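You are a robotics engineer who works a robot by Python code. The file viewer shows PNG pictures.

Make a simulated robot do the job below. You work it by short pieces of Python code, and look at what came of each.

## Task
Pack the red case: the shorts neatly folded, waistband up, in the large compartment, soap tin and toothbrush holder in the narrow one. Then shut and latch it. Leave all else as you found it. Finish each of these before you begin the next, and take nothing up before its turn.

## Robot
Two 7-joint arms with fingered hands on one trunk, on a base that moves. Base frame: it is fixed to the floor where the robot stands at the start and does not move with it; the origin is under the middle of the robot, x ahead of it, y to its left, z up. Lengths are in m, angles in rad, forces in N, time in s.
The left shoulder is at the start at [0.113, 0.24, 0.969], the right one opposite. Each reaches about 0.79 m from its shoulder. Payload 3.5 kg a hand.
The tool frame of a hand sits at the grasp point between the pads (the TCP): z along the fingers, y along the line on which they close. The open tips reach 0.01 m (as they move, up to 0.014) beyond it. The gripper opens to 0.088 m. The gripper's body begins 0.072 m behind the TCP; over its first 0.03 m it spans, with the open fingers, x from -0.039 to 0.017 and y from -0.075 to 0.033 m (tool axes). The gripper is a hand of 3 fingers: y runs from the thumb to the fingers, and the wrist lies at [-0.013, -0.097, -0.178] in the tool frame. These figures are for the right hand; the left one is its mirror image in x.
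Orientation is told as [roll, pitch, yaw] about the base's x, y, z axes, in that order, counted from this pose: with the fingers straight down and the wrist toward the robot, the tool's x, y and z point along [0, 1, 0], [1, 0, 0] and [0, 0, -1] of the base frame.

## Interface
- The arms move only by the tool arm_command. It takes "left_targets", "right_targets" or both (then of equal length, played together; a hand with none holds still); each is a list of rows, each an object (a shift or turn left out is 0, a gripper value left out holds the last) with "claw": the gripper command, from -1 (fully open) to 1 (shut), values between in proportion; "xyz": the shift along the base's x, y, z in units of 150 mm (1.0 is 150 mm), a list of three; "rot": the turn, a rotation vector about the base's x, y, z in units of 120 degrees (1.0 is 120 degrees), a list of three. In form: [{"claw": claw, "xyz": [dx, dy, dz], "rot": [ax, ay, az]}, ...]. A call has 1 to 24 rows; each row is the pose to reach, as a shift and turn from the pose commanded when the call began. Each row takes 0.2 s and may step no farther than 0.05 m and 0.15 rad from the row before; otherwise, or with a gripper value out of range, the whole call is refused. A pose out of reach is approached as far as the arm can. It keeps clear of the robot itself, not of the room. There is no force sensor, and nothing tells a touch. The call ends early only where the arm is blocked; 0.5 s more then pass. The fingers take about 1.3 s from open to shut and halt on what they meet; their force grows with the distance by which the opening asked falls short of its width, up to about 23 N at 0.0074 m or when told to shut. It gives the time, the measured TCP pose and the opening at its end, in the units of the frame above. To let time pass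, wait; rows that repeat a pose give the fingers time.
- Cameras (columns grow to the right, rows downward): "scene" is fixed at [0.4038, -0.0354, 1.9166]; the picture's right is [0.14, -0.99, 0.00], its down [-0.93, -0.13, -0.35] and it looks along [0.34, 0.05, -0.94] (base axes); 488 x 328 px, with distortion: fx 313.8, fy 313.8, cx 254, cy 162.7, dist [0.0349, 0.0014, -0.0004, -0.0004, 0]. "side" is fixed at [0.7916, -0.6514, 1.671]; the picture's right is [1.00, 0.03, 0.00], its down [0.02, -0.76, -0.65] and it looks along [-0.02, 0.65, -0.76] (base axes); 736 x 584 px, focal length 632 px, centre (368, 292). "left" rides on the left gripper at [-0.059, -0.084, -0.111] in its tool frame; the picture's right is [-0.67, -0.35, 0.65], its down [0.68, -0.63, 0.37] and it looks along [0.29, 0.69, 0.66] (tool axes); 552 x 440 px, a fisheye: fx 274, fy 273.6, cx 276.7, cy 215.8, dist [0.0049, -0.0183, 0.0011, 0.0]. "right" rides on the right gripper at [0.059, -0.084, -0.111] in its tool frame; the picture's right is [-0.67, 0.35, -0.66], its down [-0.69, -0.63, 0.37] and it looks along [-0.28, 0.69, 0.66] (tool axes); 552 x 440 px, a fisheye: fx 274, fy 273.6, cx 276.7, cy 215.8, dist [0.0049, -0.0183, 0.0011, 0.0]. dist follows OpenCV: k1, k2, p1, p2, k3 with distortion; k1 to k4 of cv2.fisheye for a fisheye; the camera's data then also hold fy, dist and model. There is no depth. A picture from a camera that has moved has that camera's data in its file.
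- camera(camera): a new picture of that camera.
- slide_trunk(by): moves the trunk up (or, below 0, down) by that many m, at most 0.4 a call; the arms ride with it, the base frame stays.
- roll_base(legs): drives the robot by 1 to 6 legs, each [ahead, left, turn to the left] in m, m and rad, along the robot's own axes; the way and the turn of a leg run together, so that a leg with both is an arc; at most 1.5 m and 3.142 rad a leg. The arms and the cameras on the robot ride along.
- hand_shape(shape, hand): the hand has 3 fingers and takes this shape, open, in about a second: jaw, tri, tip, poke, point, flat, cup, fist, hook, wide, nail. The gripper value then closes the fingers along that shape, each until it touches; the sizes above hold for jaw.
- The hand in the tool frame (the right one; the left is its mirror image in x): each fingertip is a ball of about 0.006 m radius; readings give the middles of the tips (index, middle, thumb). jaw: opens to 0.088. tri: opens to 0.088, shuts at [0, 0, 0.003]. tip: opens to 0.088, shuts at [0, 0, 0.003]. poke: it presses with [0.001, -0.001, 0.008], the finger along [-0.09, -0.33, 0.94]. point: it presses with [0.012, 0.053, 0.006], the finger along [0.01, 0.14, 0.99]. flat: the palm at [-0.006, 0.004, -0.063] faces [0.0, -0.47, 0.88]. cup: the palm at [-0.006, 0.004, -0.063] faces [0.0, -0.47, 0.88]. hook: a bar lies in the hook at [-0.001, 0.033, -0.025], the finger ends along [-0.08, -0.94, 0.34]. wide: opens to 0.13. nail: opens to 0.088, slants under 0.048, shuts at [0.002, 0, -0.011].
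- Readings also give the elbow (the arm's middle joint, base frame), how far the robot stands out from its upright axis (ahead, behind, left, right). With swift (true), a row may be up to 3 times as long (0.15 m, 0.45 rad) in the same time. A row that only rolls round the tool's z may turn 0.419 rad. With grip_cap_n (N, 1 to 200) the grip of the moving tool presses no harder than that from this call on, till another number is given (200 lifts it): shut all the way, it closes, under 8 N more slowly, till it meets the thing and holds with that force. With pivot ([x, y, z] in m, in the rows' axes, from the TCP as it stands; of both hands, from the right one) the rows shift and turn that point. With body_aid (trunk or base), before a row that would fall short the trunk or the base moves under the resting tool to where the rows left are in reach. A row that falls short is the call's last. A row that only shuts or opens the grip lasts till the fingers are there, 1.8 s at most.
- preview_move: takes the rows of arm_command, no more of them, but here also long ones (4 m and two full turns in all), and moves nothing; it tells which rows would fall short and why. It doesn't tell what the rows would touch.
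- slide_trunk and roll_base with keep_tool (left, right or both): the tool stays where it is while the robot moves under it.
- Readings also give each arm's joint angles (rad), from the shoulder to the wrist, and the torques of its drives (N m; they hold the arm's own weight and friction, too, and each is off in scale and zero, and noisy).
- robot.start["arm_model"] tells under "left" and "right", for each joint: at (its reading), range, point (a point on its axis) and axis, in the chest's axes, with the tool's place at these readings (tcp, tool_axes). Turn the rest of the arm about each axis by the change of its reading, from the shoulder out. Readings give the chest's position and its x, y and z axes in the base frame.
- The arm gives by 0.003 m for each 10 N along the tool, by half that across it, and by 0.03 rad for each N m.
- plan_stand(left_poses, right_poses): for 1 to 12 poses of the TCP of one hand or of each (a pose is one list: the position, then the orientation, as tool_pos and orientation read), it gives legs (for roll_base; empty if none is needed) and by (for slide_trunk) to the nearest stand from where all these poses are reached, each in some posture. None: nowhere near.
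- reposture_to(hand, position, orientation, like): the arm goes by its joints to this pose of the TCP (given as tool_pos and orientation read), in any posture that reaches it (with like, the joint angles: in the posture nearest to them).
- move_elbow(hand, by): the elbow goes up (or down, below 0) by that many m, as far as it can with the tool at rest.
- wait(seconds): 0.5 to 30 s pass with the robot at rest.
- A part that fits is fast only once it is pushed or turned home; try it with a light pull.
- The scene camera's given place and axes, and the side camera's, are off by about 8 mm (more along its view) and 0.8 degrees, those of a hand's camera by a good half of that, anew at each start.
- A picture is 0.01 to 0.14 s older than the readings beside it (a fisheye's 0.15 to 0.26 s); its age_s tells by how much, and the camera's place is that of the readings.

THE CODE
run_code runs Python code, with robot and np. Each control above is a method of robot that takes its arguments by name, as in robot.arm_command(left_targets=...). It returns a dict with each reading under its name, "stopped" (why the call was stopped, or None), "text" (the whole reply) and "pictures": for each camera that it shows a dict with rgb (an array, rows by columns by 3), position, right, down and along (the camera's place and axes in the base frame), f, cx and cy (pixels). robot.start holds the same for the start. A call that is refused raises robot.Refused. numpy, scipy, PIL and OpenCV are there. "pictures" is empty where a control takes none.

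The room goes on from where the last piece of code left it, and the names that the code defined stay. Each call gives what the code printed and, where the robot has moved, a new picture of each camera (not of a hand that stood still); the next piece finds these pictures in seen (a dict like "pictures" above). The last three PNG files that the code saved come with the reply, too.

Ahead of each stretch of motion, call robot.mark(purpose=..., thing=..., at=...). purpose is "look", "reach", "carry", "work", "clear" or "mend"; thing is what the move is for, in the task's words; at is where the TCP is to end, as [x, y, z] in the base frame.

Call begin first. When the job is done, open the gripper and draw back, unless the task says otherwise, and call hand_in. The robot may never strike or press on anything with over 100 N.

Request:
begin()

```text
The code runs in /workdir/runs/start0.
time_s: 0.0
left_tool_pos: [0.4226, 0.4002, 0.9199]
left_orientation: [0.0, -0.001, -0.001]
left_opening: 0.0876
left_shape: jaw
left_fingertips: [[-0.0047, 0.0489, 0.0015], [0.009, 0.0497, 0.0029], [-0.0012, -0.0501, 0.0017]]
left_joint angles: [-0.265, 1.482, 1.168, 2.269, 2.084, -1.761, 1.122]
left_joint torques: [1.52, 5.46, 6.15, -1.06, -0.19, 0.11, -0.01]
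left_elbow: [0.0993, 0.5427, 0.9705]
right_tool_pos: [0.4036, 0.0062, 0.9424]
right_orientation: [-0.003, 0.002, -0.001]
right_opening: 0.0875
right_shape: jaw
right_fingertips: [[0.0045, 0.05, 0.0021], [-0.0092, 0.05, 0.0035], [-0.0005, -0.0503, 0.0013]]
right_joint angles: [2.47, 0.805, -1.319, 2.257, -2.244, 2.005, -1.813]
right_joint torques: [8.82, 3.26, 4.3, -2.55, -0.42, -0.07, 0.0]
right_elbow: [0.386, -0.2793, 1.1629]
trunk travel left (down, up): [-0.076, 0.378]
robot x, y, heading: [0.0038, -0.0047, 0.003]
stands out: [0.487, 0.244, 0.609, 0.342]
chest position: [0.0841, 0.0021, 0.9795]
chest axes: [[0.9292, -0.0006, -0.3695], [0.0, 1.0, -0.0015], [0.3695, 0.0014, 0.9292]]
at 0 s; pictures: scene, right, left, side
```

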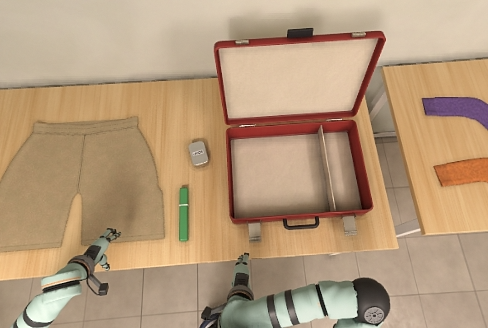

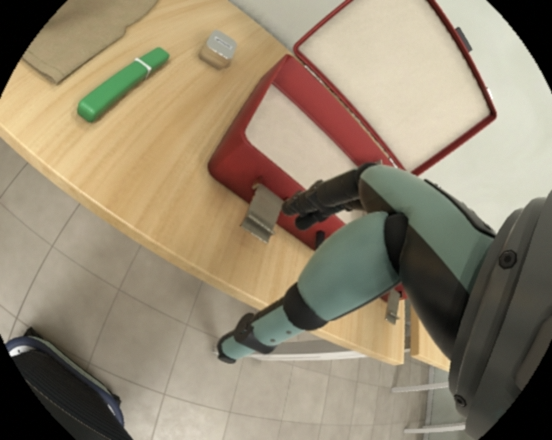

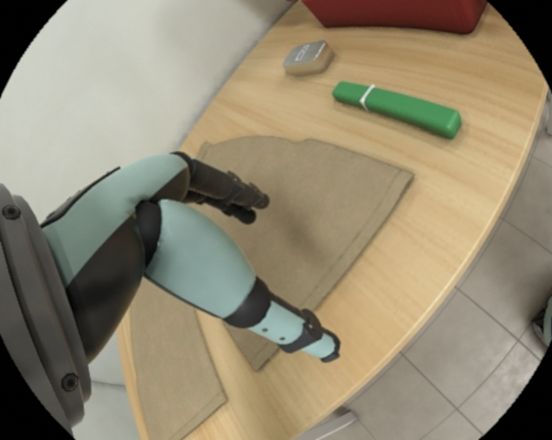

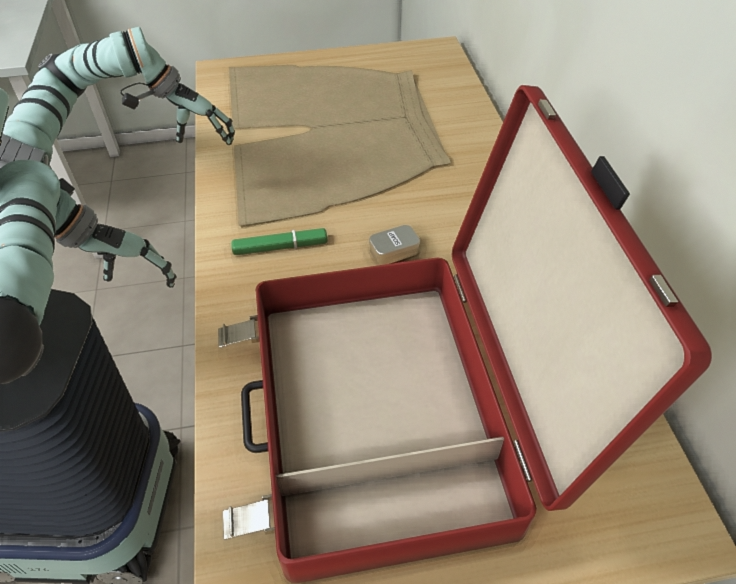

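```python
import cv2, json
from PIL import Image
S=robot.start
print(S.keys())
for k,p in S['pictures'].items():
    print(k,{a:(b if a!='rgb' else b.shape) for a,b in p.items()})
print(S['arm_model'])
print(S['text'])
def up(p,name,s=3,box=None):
    im=p['rgb']
    if box: im=im[box[1]:box[3],box[0]:box[2]]
    Image.fromarray(cv2.resize(im,None,fx=s,fy=s,interpolation=cv2.INTER_CUBIC)).save(name)
up(S['pictures']['scene'],'scene.png',3)
up(S['pictures']['side'],'side.png',2)
```

```text
dict_keys(['stopped', 'text', 'time_s', 'left_tool_pos', 'left_orientation', 'left_opening', 'left_shape', 'left_fingertips', 'left_joint angles', 'left_joint torques', 'left_elbow', 'right_tool_pos', 'right_orientation', 'right_opening', 'right_shape', 'right_fingertips', 'right_joint angles', 'right_joint torques', 'right_elbow', 'trunk travel left (down, up)', 'robot x, y, heading', 'stands out', 'chest position', 'chest axes', 'pictures', 'arm_model'])
scene {'position': array([ 0.4038, -0.0354,  1.9166]), 'right': array([ 0.1407, -0.99  ,  0.    ]), 'down': array([-0.9288, -0.132 , -0.3463]), 'along': array([ 0.3429,  0.0487, -0.9381]), 'f': 313.8, 'cx': 254.0, 'cy': 162.7, 'fy': 313.8, 'dist': array([ 0.0349,  0.0014, -0.0004, -0.0004,  0.    ]), 'model': 'radial', 'age_s': 0.094, 'rgb': (328, 488, 3)}
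right {'position': array([0.3206, 0.0655, 1.0534]), 'right': array([ 0.349 , -0.6681,  0.6571]), 'down': array([-0.629 , -0.6868, -0.3643]), 'along': array([ 0.6947, -0.2862, -0.6599]), 'f': 274.0, 'cx': 276.7, 'cy': 215.8, 'fy': 273.6, 'dist': array([ 0.0049, -0.0183,  0.0011,  0.    ]), 'model': 'fisheye', 'age_s': 0.236, 'rgb': (440, 552, 3)}
left {'position': array([0.3397, 0.3404, 1.0325]), 'right': array([-0.3512, -0.6703, -0.6536]), 'down': array([-0.6292,  0.686 , -0.3655]), 'along': array([ 0.6934,  0.2829, -0.6627]), 'f': 274.0, 'cx': 276.7, 'cy': 215.8, 'fy': 273.6, 'dist': array([ 0.0049, -0.0183,  0.0011,  0.    ]), 'model': 'fisheye', 'age_s': 0.165, 'rgb': (440, 552, 3)}
side {'position': array([ 0.7916, -0.6514,  1.671 ]), 'right': array([0.9996, 0.0282, 0.    ]), 'down': array([ 0.0214, -0.7581, -0.6518]), 'along': array([-0.0184,  0.6515, -0.7584]), 'f': 631.9, 'cx': 368.0, 'cy': 292.0, 'age_s': 0.066, 'rgb': (584, 736, 3)}
{'left': {'at': [-0.26599, 1.48109, 1.16745, 2.2684, 2.08322, -1.76086, 1.12225], 'range': [[-1.15192, 2.96706], [-0.40143, 2.56563], [-2.56563, 2.56563], [0.03491, 2.51327], [-2.86234, 2.86234], [-2.86234, 2.86234], [-3.00197, 3.00197]], 'point': [[0.0359, 0.1715, 0.0004], [0.0306, 0.2387, 0.0011], [0.0215, 0.3283, -0.0057], [0.0177, 0.541, 0.0012], [0.0745, 0.5153, 0.0741], [0.1763, 0.4095, 0.2015], [0.2234, 0.4095, 0.173]], 'axis': [[0.0017, -0.9549, -0.2969], [0.9657, 0.0786, -0.2473], [0.1001, -0.9921, 0.0758], [0.7943, 0.0338, -0.6066], [-0.5235, 0.5446, -0.6552], [-0.8317, -0.3744, -0.4101], [-0.8559, -0.0013, 0.5172]], 'slides': [False, False, False, False, False, False, False], 'tcp': [0.3324, 0.3971, 0.0725], 'tool_axes': [[0.0001, 1.0, 0.0026], [0.9281, -0.0011, 0.3723], [0.3723, 0.0024, -0.9281]]}, 'right': {'at': [2.47016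, 0.80425, -1.31999, 2.25671, -2.24519, 2.00608, -1.81392], 'range': [[-1.15192, 2.96706], [-0.40143, 2.56563], [-2.56563, 2.56563], [0.03491, 2.51327], [-2.86234, 2.86234], [-2.86234, 2.86234], [-3.00197, 3.00197]], 'point': [[0.0361, -0.1745, -0.0001], [0.0483, -0.2314, 0.0338], [0.0973, -0.2549, 0.106], [0.2143, -0.2818, 0.2817], [0.2035, -0.1867, 0.2754], [0.1511, -0.0097, 0.2144], [0.1982, -0.0096, 0.1859]], 'axis': [[-0.0006, -0.9558, 0.2942], [0.7853, -0.1826, -0.5916], [0.5418, -0.2599, 0.7993], [-0.8351, -0.0585, 0.547], [-0.2693, 0.9105, -0.3138], [-0.0076, 0.2101, -0.9776], [0.8555, 0.002, -0.5178]], 'slides': [False, False, False, False, False, False, False], 'tcp': [0.3071, 0.0034, 0.0853], 'tool_axes': [[-0.0013, 1.0, 0.0017], [0.9284, 0.0006, 0.3716], [0.3716, 0.0021, -0.9284]]}}
time_s: 0.0
left_tool_pos: [0.4226, 0.4002, 0.9199]
left_orientation: [0.0, -0.001, -0.001]
left_opening: 0.0876
left_shape: jaw
left_fingertips: [[-0.0047, 0.0489, 0.0015], [0.009, 0.0497, 0.0029], [-0.0012, -0.0501, 0.0017]]
left_joint angles: [-0.265, 1.482, 1.168, 2.269, 2.084, -1.761, 1.122]
left_joint torques: [1.52, 5.46, 6.15, -1.06, -0.19, 0.11, -0.01]
left_elbow: [0.0993, 0.5427, 0.9705]
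right_tool_pos: [0.4036, 0.0062, 0.9424]
right_orientation: [-0.003, 0.002, -0.001]
right_opening: 0.0875
right_shape: jaw
right_fingertips: [[0.0045, 0.05, 0.0021], [-0.0092, 0.05, 0.0035], [-0.0005, -0.0503, 0.0013]]
right_joint angles: [2.47, 0.805, -1.319, 2.257, -2.244, 2.005, -1.813]
right_joint torques: [8.82, 3.26, 4.3, -2.55, -0.42, -0.07, 0.0]
right_elbow: [0.386, -0.2793, 1.1629]
trunk travel left (down, up): [-0.076, 0.378]
robot x, y, heading: [0.0038, -0.0047, 0.003]
stands out: [0.487, 0.244, 0.609, 0.342]
chest position: [0.0841, 0.0021, 0.9795]
chest axes: [[0.9292, -0.0006, -0.3695], [0.0, 1.0, -0.0015], [0.3695, 0.0014, 0.9292]]
at 0 s; pictures: scene.png, side.png
```

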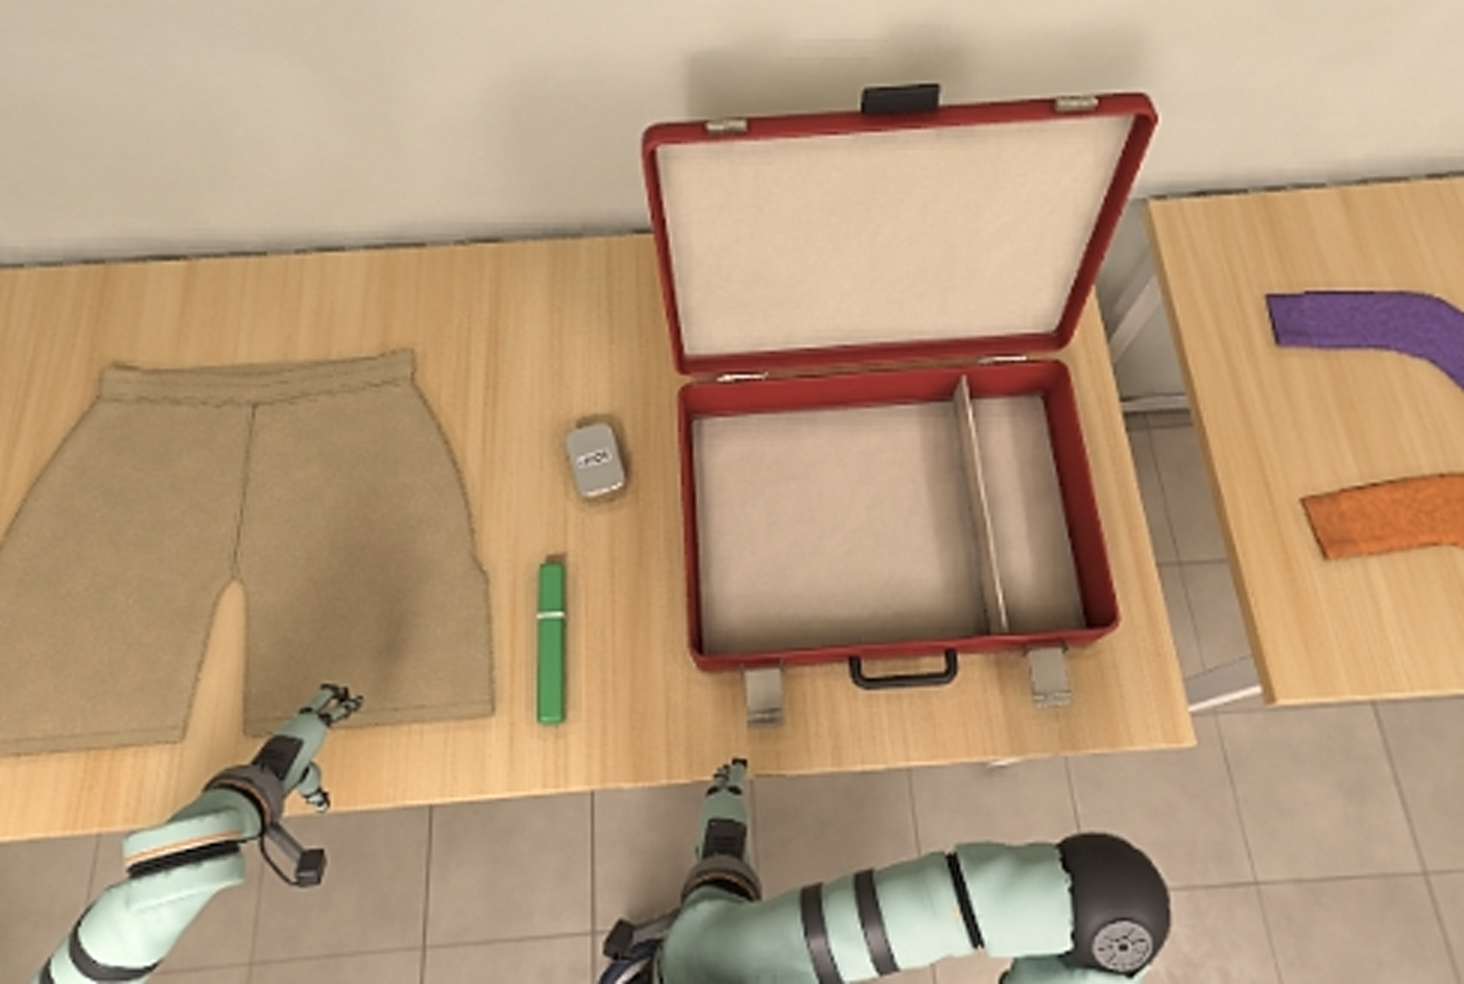

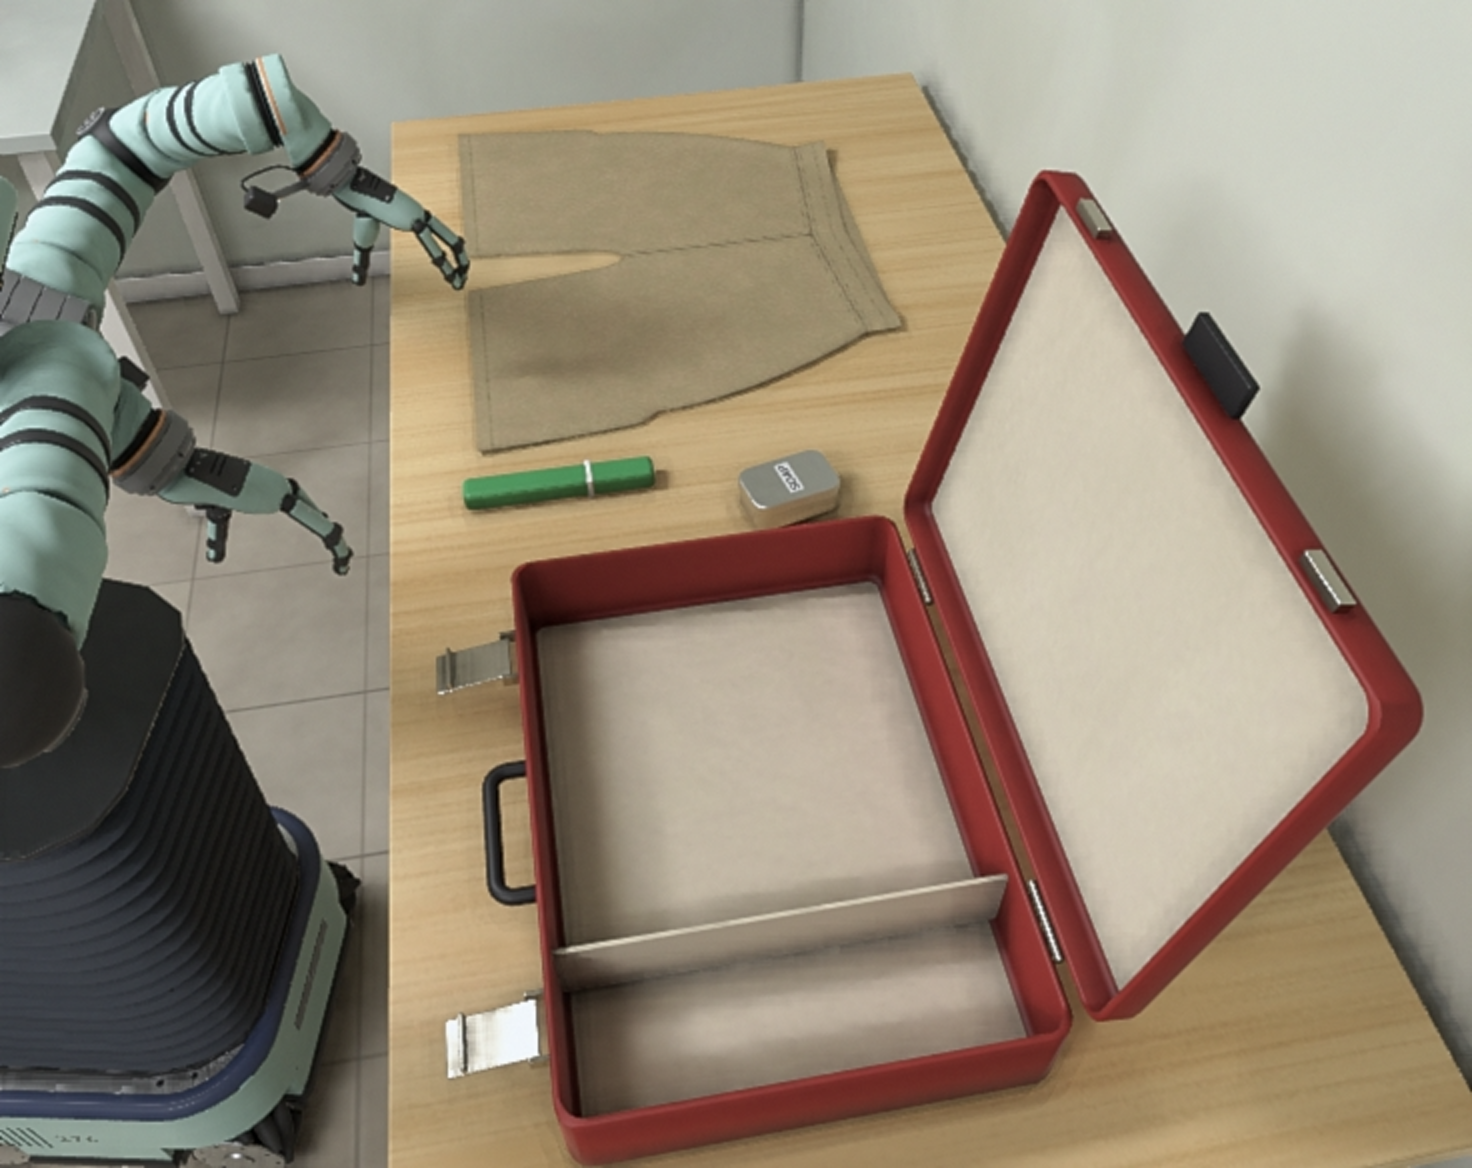

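```python
from scipy.spatial.transform import Rotation as Rot
from scipy.optimize import least_squares
def Kof(p): return np.array([[p['f'],0,p['cx']],[0,p.get('fy',p['f']),p['cy']],[0,0,1.]])
def Rof(p):
    R=np.array([p['right'],p['down'],p['along']],float)
    u,_,vt=np.linalg.svd(R); return u@vt
def ray(p,uv):
    uv=np.array(uv,float).reshape(-1,1,2)
    m=p.get('model')
    if m=='fisheye': n=cv2.fisheye.undistortPoints(uv,Kof(p),np.array(p['dist'],float))
    elif m=='radial': n=cv2.undistortPoints(uv,Kof(p),np.array(p['dist'],float))
    else: n=cv2.undistortPoints(uv,Kof(p),np.zeros(5))
    n=n.reshape(-1,2); d=np.c_[n,np.ones(len(n))]@Rof(p)
    d/=np.linalg.norm(d,axis=1)[:,None]
    return d[0] if len(d)==1 else d
def proj(p,X):
    X=np.array(X,float).reshape(-1,3); c=(X-np.array(p['position']))@Rof(p).T
    m=p.get('model')
    if m=='fisheye':
        r=np.hypot(c[:,0],c[:,1]); th=np.arctan2(r,c[:,2]); k=p['dist']
        td=th*(1+k[0]*th**2+k[1]*th**4+k[2]*th**6+k[3]*th**8)
        uv=np.c_[p['f']*td*c[:,0]/np.maximum(r,1e-9)+p['cx'],p['fy']*td*c[:,1]/np.maximum(r,1e-9)+p['cy']]
    else:
        uv,_=cv2.projectPoints(c.reshape(-1,1,3),np.zeros(3),np.zeros(3),Kof(p),np.array(p.get('dist',np.zeros(5)),float)); uv=uv.reshape(-1,2)
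    return uv[0] if len(uv)==1 else uv
def onz(p,uv,z):
    d=np.atleast_2d(ray(p,uv)); o=np.array(p['position']); t=(z-o[2])/d[:,2]; X=o+d*t[:,None]
    return X[0] if len(X)==1 else X
def tri(obs):
    A=np.zeros((3,3)); b=np.zeros(3)
    for p,uv in obs:
        d=ray(p,uv); M=np.eye(3)-np.outer(d,d); A+=M; b+=M@np.array(p['position'])
    X=np.linalg.solve(A,b)
    return X,[np.round(proj(p,X)-np.array(uv),1) for p,uv in obs]
np.set_printoptions(precision=4,suppress=True,linewidth=160)
P0=S['pictures']
def crop(p,name,box,s,grid=10,pts=None):
    im=p['rgb'][box[1]:box[3],box[0]:box[2]]
    im=cv2.resize(im,None,fx=s,fy=s,interpolation=cv2.INTER_CUBIC).copy()
    if grid:
        for x in range((box[0]//grid+1)*grid,box[2],grid):
            X=int((x-box[0]+.5)*s); cv2.line(im,(X,0),(X,8),(0,0,255),1)
            if x%(2*grid)==0: cv2.putText(im,str(x),(X-12,20),0,0.4,(0,0,255),1)
        for y in range((box[1]//grid+1)*grid,box[3],grid):
            Y=int((y-box[1]+.5)*s); cv2.line(im,(0,Y),(8,Y),(0,0,255),1)
            if y%(2*grid)==0: cv2.putText(im,str(y),(10,Y+4),0,0.4,(0,0,255),1)
    if pts is not None:
        for q in np.atleast_2d(pts):
            cv2.circle(im,(int((q[0]-box[0]+.5)*s),int((q[1]-box[1]+.5)*s)),3,(255,0,255),1)
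    Image.fromarray(im).save(name); return im
def u3(x,y): return ((x+.5)/3-.5,(y+.5)/3-.5)
def u2(x,y): return ((x+.5)/2-.5,(y+.5)/2-.5)
pairs={'hemR outer':((494,715),(481,452)),'hemR inner':((244,736),(470,291)),'hemL inner':((181,742),(466,257)),'crotch':((235,578),(622,259)),
'waistR':((413,350),(903,327)),'waistL':((105,365),(832,148)),'seamtop':((254,404),(810,234)),
'soap':((594,459),(789,476)),'tb ring':((551,615),(589,474)),
'div far top':((963,376),(1006,877)),'div near top':((1005,630),(556,952)),
'floor farL':((694,418),(879,582)),'latchL a':((749,724),(437,657)),'latchL b':((781,722),(438,695)),'latchR a':((1036,706),(447,1020)),'latchR b':((1071,704),(448,1077)),
'tab a':((864,88),(1204,313)),'tab b':((939,84),(1258,386)),'keepL':((727,125),(1096,216)),'keepR':((1076,102),(1330,578))}
for k,(a,b) in pairs.items():
    X,r=tri([(P0['scene'],u3(*a)),(P0['side'],u2(*b))]); print(k,X,r)
up(P0['left'],'l.png',2.5); up(P0['right'],'r.png',2.5)
```

```text
hemR outer [0.4969 0.3033 0.7617] [array([-0.1, -0.4]), array([-0.7,  0.3])]
hemR inner [0.4348 0.5936 0.75  ] [array([-0.1, -0.6]), array([-0.8,  0.4])]
hemL inner [0.4183 0.6642 0.7489] [array([-0.1, -0.4]), array([-0.6,  0.3])]
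crotch [0.6153 0.6657 0.7514] [array([0.2, 0.6]), array([ 0.9, -0.6])]
waistR [0.9533 0.525  0.7656] [array([0.3, 1.1]), array([ 1.6, -1.2])]
waistL [0.8803 0.9379 0.7474] [array([0.3, 0.7]), array([ 0.9, -0.7])]
seamtop [0.8477 0.7151 0.7592] [array([0.3, 0.8]), array([ 1.1, -0.8])]
soap [0.82   0.2412 0.7993] [array([0.2, 0.6]), array([ 1. , -0.6])]
tb ring [0.6188 0.2565 0.7807] [array([0.1, 0.3]), array([ 0.6, -0.3])]
div far top [ 0.9774 -0.2107  0.8451] [array([0.3, 1.2]), array([ 2.8, -1.7])]
div near top [ 0.66   -0.2794  0.8493] [array([0.4, 0.9]), array([ 2.1, -1.2])]
floor farL [0.9056 0.1279 0.7741] [array([0.2, 0.6]), array([ 1.2, -0.7])]
latchL a [ 0.5199 -0.0035  0.8151] [array([0.2, 0.5]), array([ 1. , -0.5])]
latchL b [ 0.5272 -0.0397  0.8109] [array([0.3, 0.7]), array([ 1.4, -0.7])]
latchR a [ 0.5859 -0.3219  0.8275] [array([0. , 0.1]), array([ 0.2, -0.1])]
latchR b [ 0.5937 -0.3604  0.8288] [array([0. , 0.1]), array([ 0.2, -0.1])]
tab a [ 1.0548 -0.038   1.2182] [array([0.2, 3.3]), array([ 6.2, -4.8])]
tab b [ 1.0687 -0.1058  1.2197] [array([0.1, 2.9]), array([ 6. , -4.3])]
keepL [1.0128 0.0843 1.2013] [array([0.3, 2.5]), array([ 4.1, -3.4])]
keepR [ 1.0768 -0.2348  1.2072] [array([0. , 2.8]), array([ 6.8, -4.3])]
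at 0 s; pictures: l.png, r.png
```

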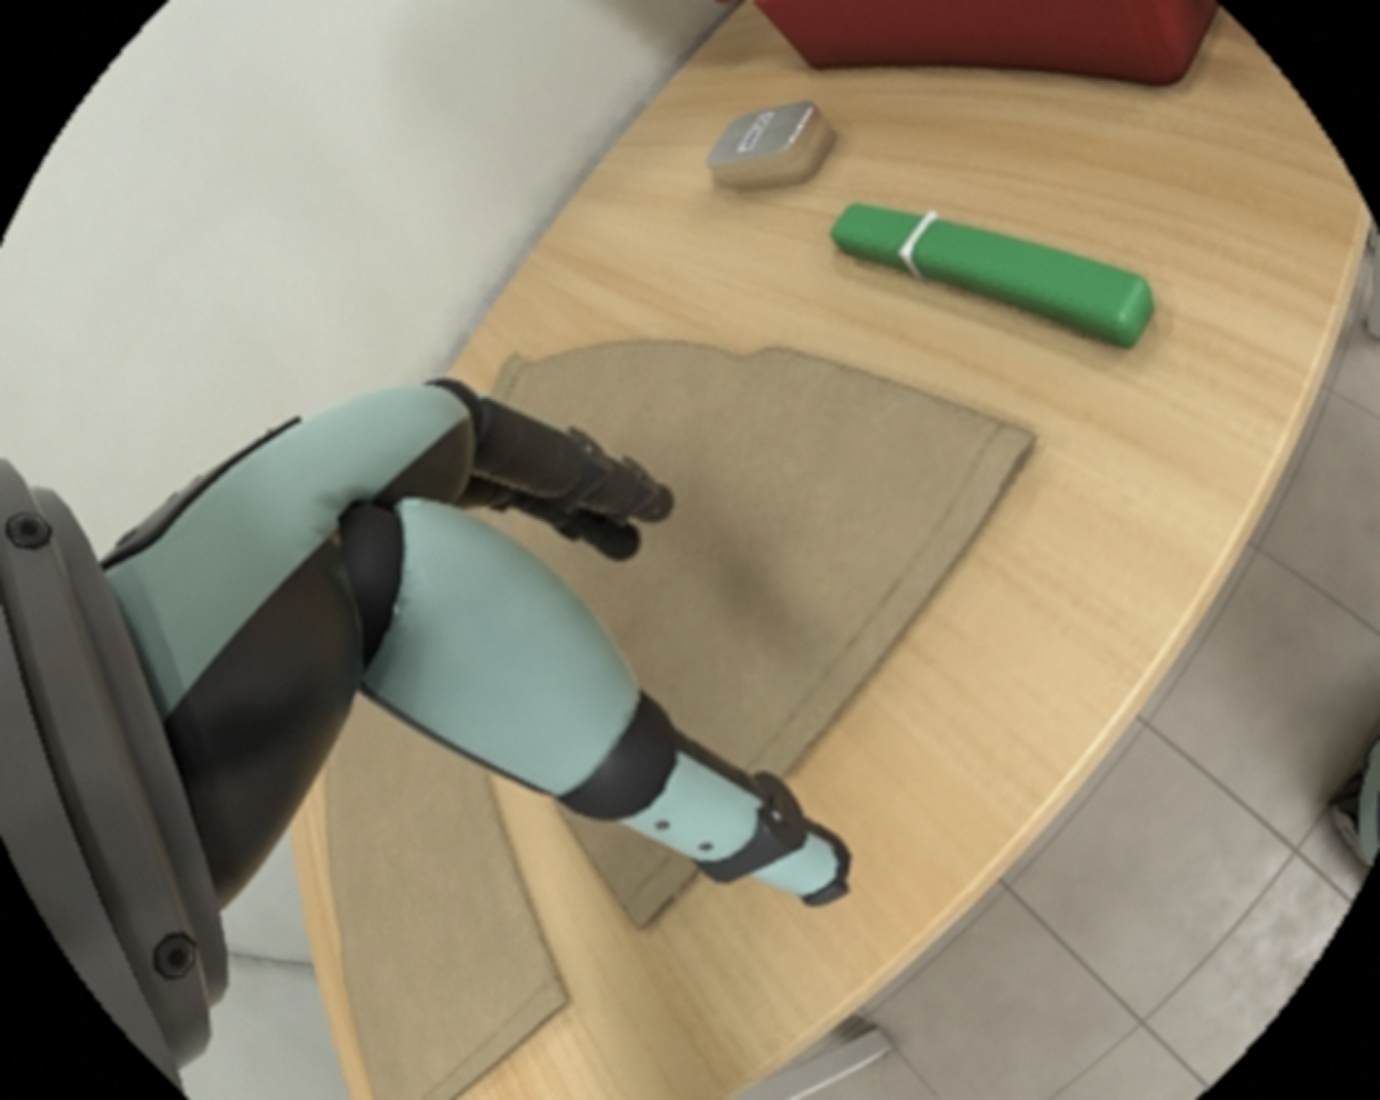

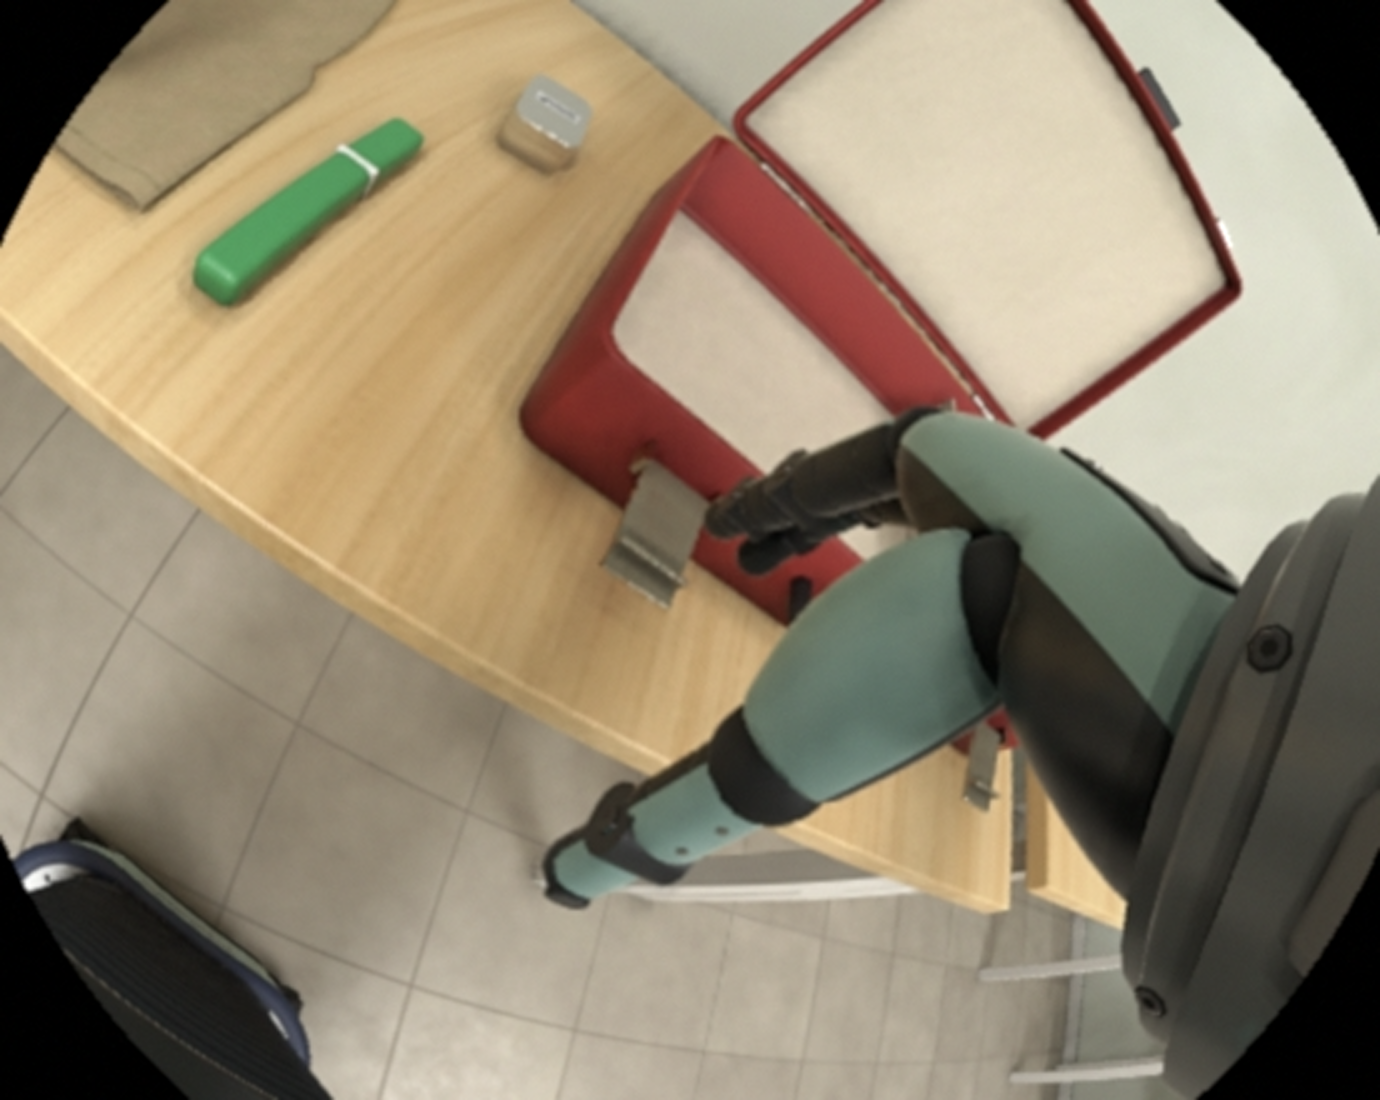

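```python
R0=np.array([[0,1,0],[1,0,0],[0,0,-1.]]).T  # columns tool x,y,z
def Rtool(o): return Rot.from_euler('xyz',o).as_matrix()@R0
def ori_of(R): return Rot.from_matrix(R@R0.T).as_euler('xyz')
def tips(st,h):
    return np.array(st[h+'_tool_pos'])+np.array(st[h+'_fingertips'])@Rtool(st[h+'_orientation']).T
TL=tips(S,'left');TR=tips(S,'right')
print(TL,TR)
for c in ['scene','side']:
    print(c,proj(P0[c],TL),proj(P0[c],TR))
print(proj(P0['left'],TL),proj(P0['right'],TR))
crop(P0['scene'],'a.png',(0,100,200,290),7,pts=np.r_[proj(P0['scene'],TL),proj(P0['scene'],TR)])
crop(P0['side'],'b.png',(90,40,330,310),5,pts=np.r_[proj(P0['side'],TL),proj(P0['side'],TR)])
crop(P0['scene'],'c.png',(200,10,420,290),5,pts=np.r_[proj(P0['scene'],TL),proj(P0['scene'],TR)])
```

```text
[[0.4715 0.3955 0.9184]
 [0.4723 0.4092 0.917 ]
 [0.3725 0.3991 0.9181]] [[ 0.4536  0.0106  0.9402]
 [ 0.4536 -0.0031  0.9388]
 [ 0.3533  0.0057  0.9412]]
scene [[119.3862 235.5795]
 [115.3152 234.7664]
 [108.3234 269.0702]] [[240.9994 258.8814]
 [245.5702 259.5914]
 [237.1849 295.7589]]
side [[222.1887 136.3843]
 [223.9331 132.8975]
 [173.2394 134.5983]] [[164.6404 271.1047]
 [162.7492 278.1779]
 [100.101  271.6378]]
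[[263.7366 210.5955]
 [251.6983 224.3941]
 [328.3864 348.3214]] [[289.6833 208.7163]
 [301.3505 223.3319]
 [227.7698 349.6392]]
at 0 s; pictures: a.png, b.png, c.png
```

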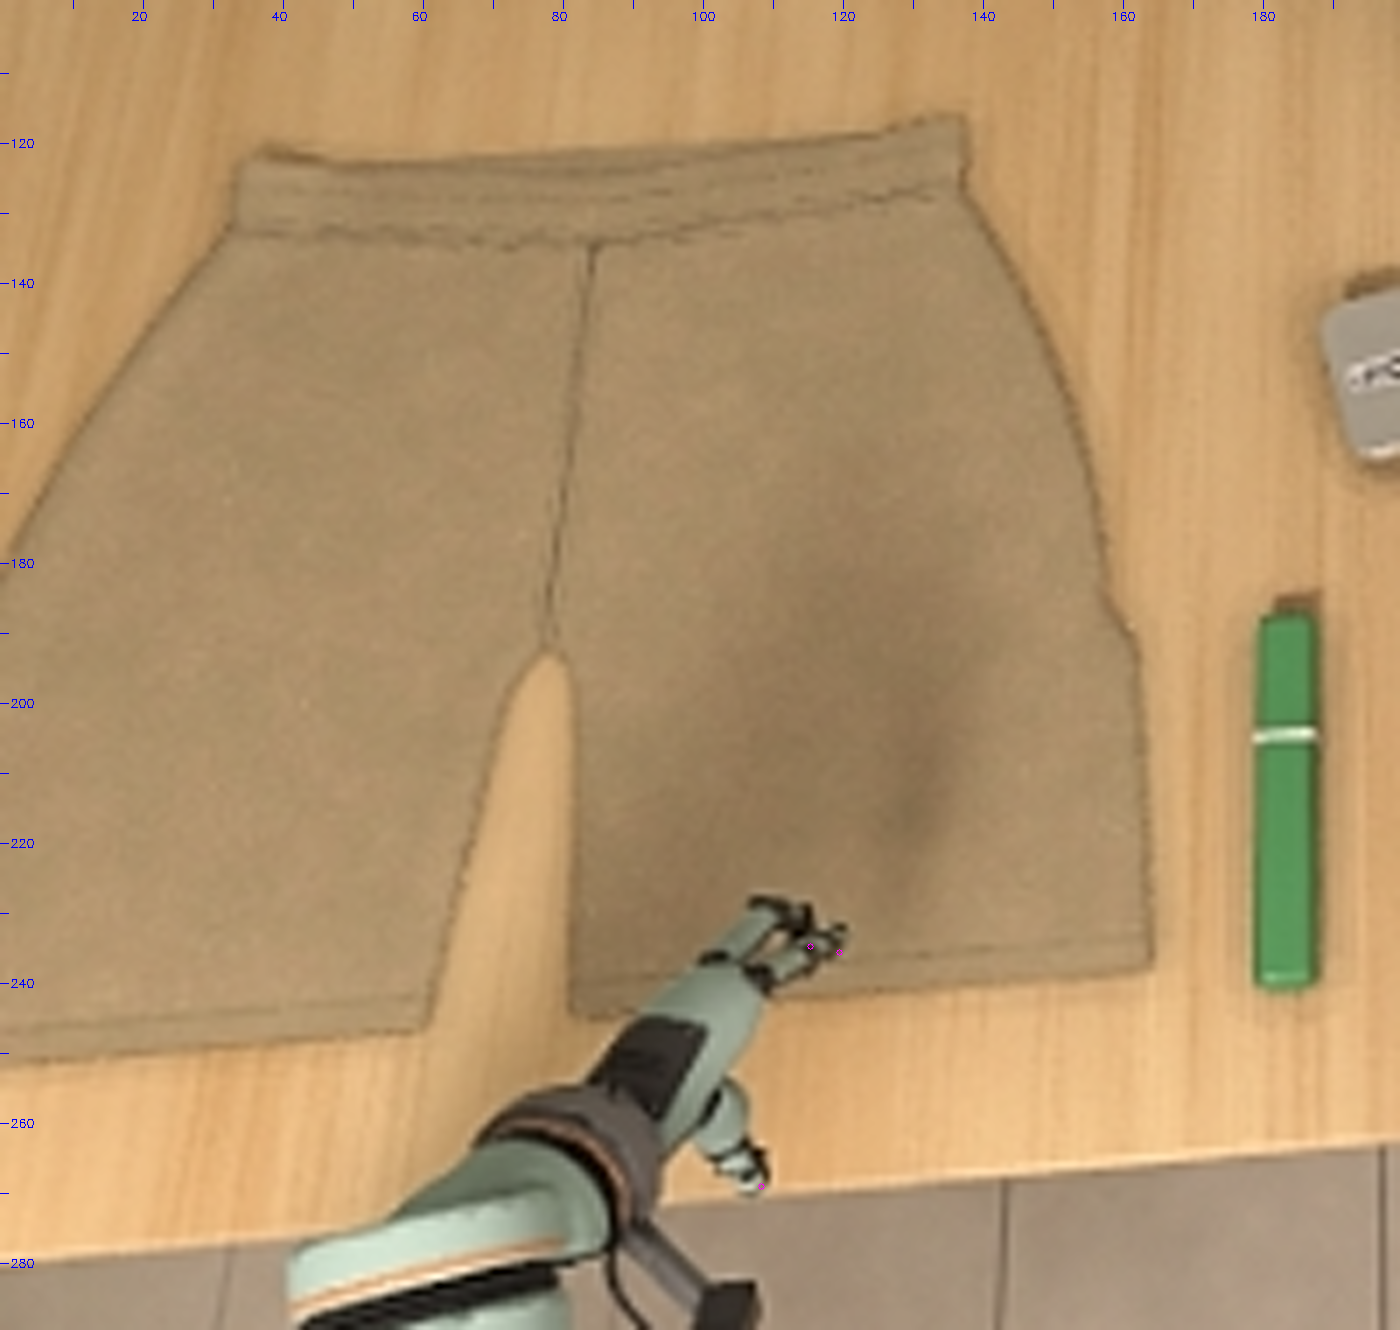

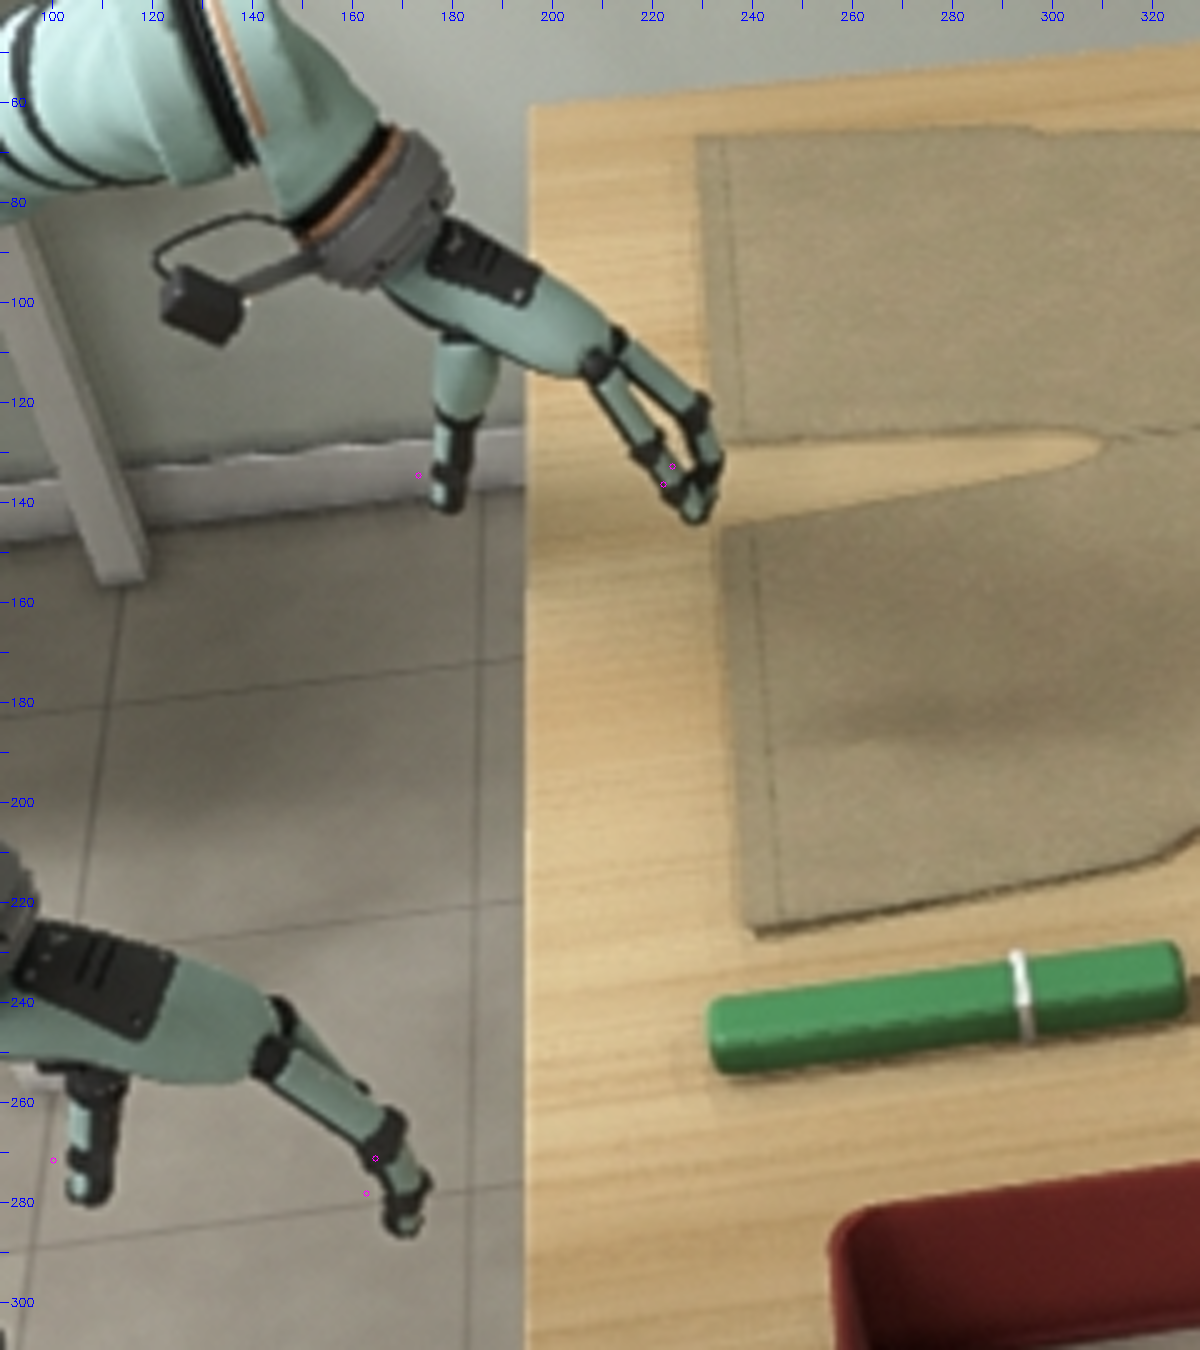

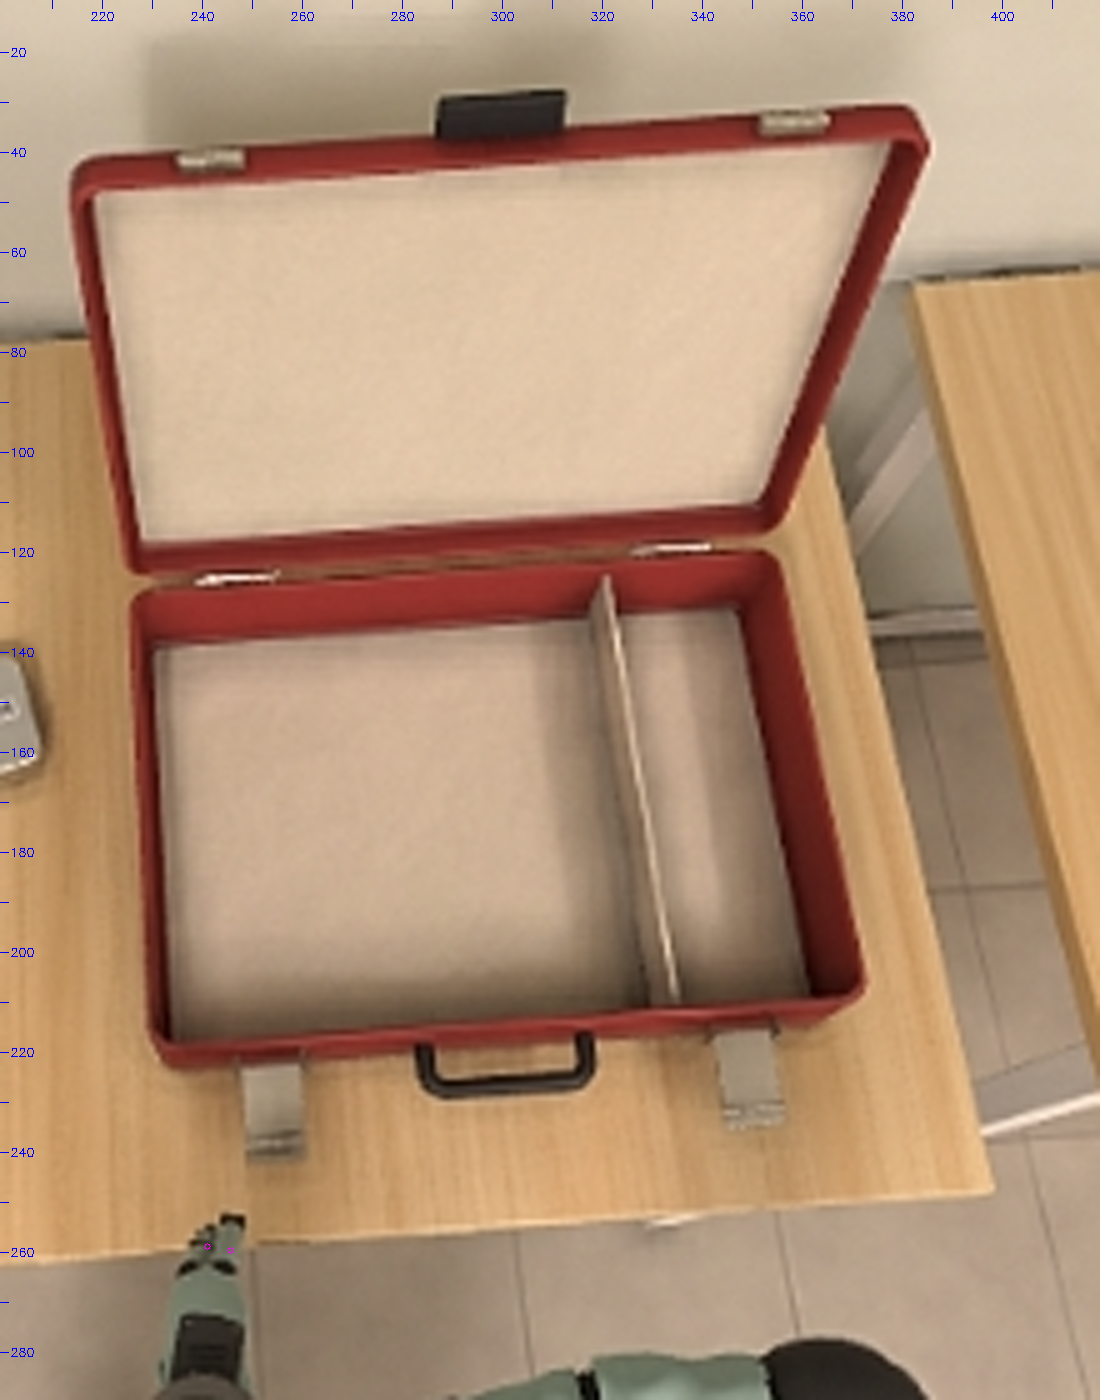

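```python
crop(P0['side'],'a.png',(200,250,560,584),4)
crop(P0['side'],'b.png',(350,20,736,400),3.5)
crop(P0['right'],'c.png',(0,0,440,380),3.2,pts=proj(P0['right'],TR))
```

```text
at 0 s; pictures: a.png, b.png, c.png
```

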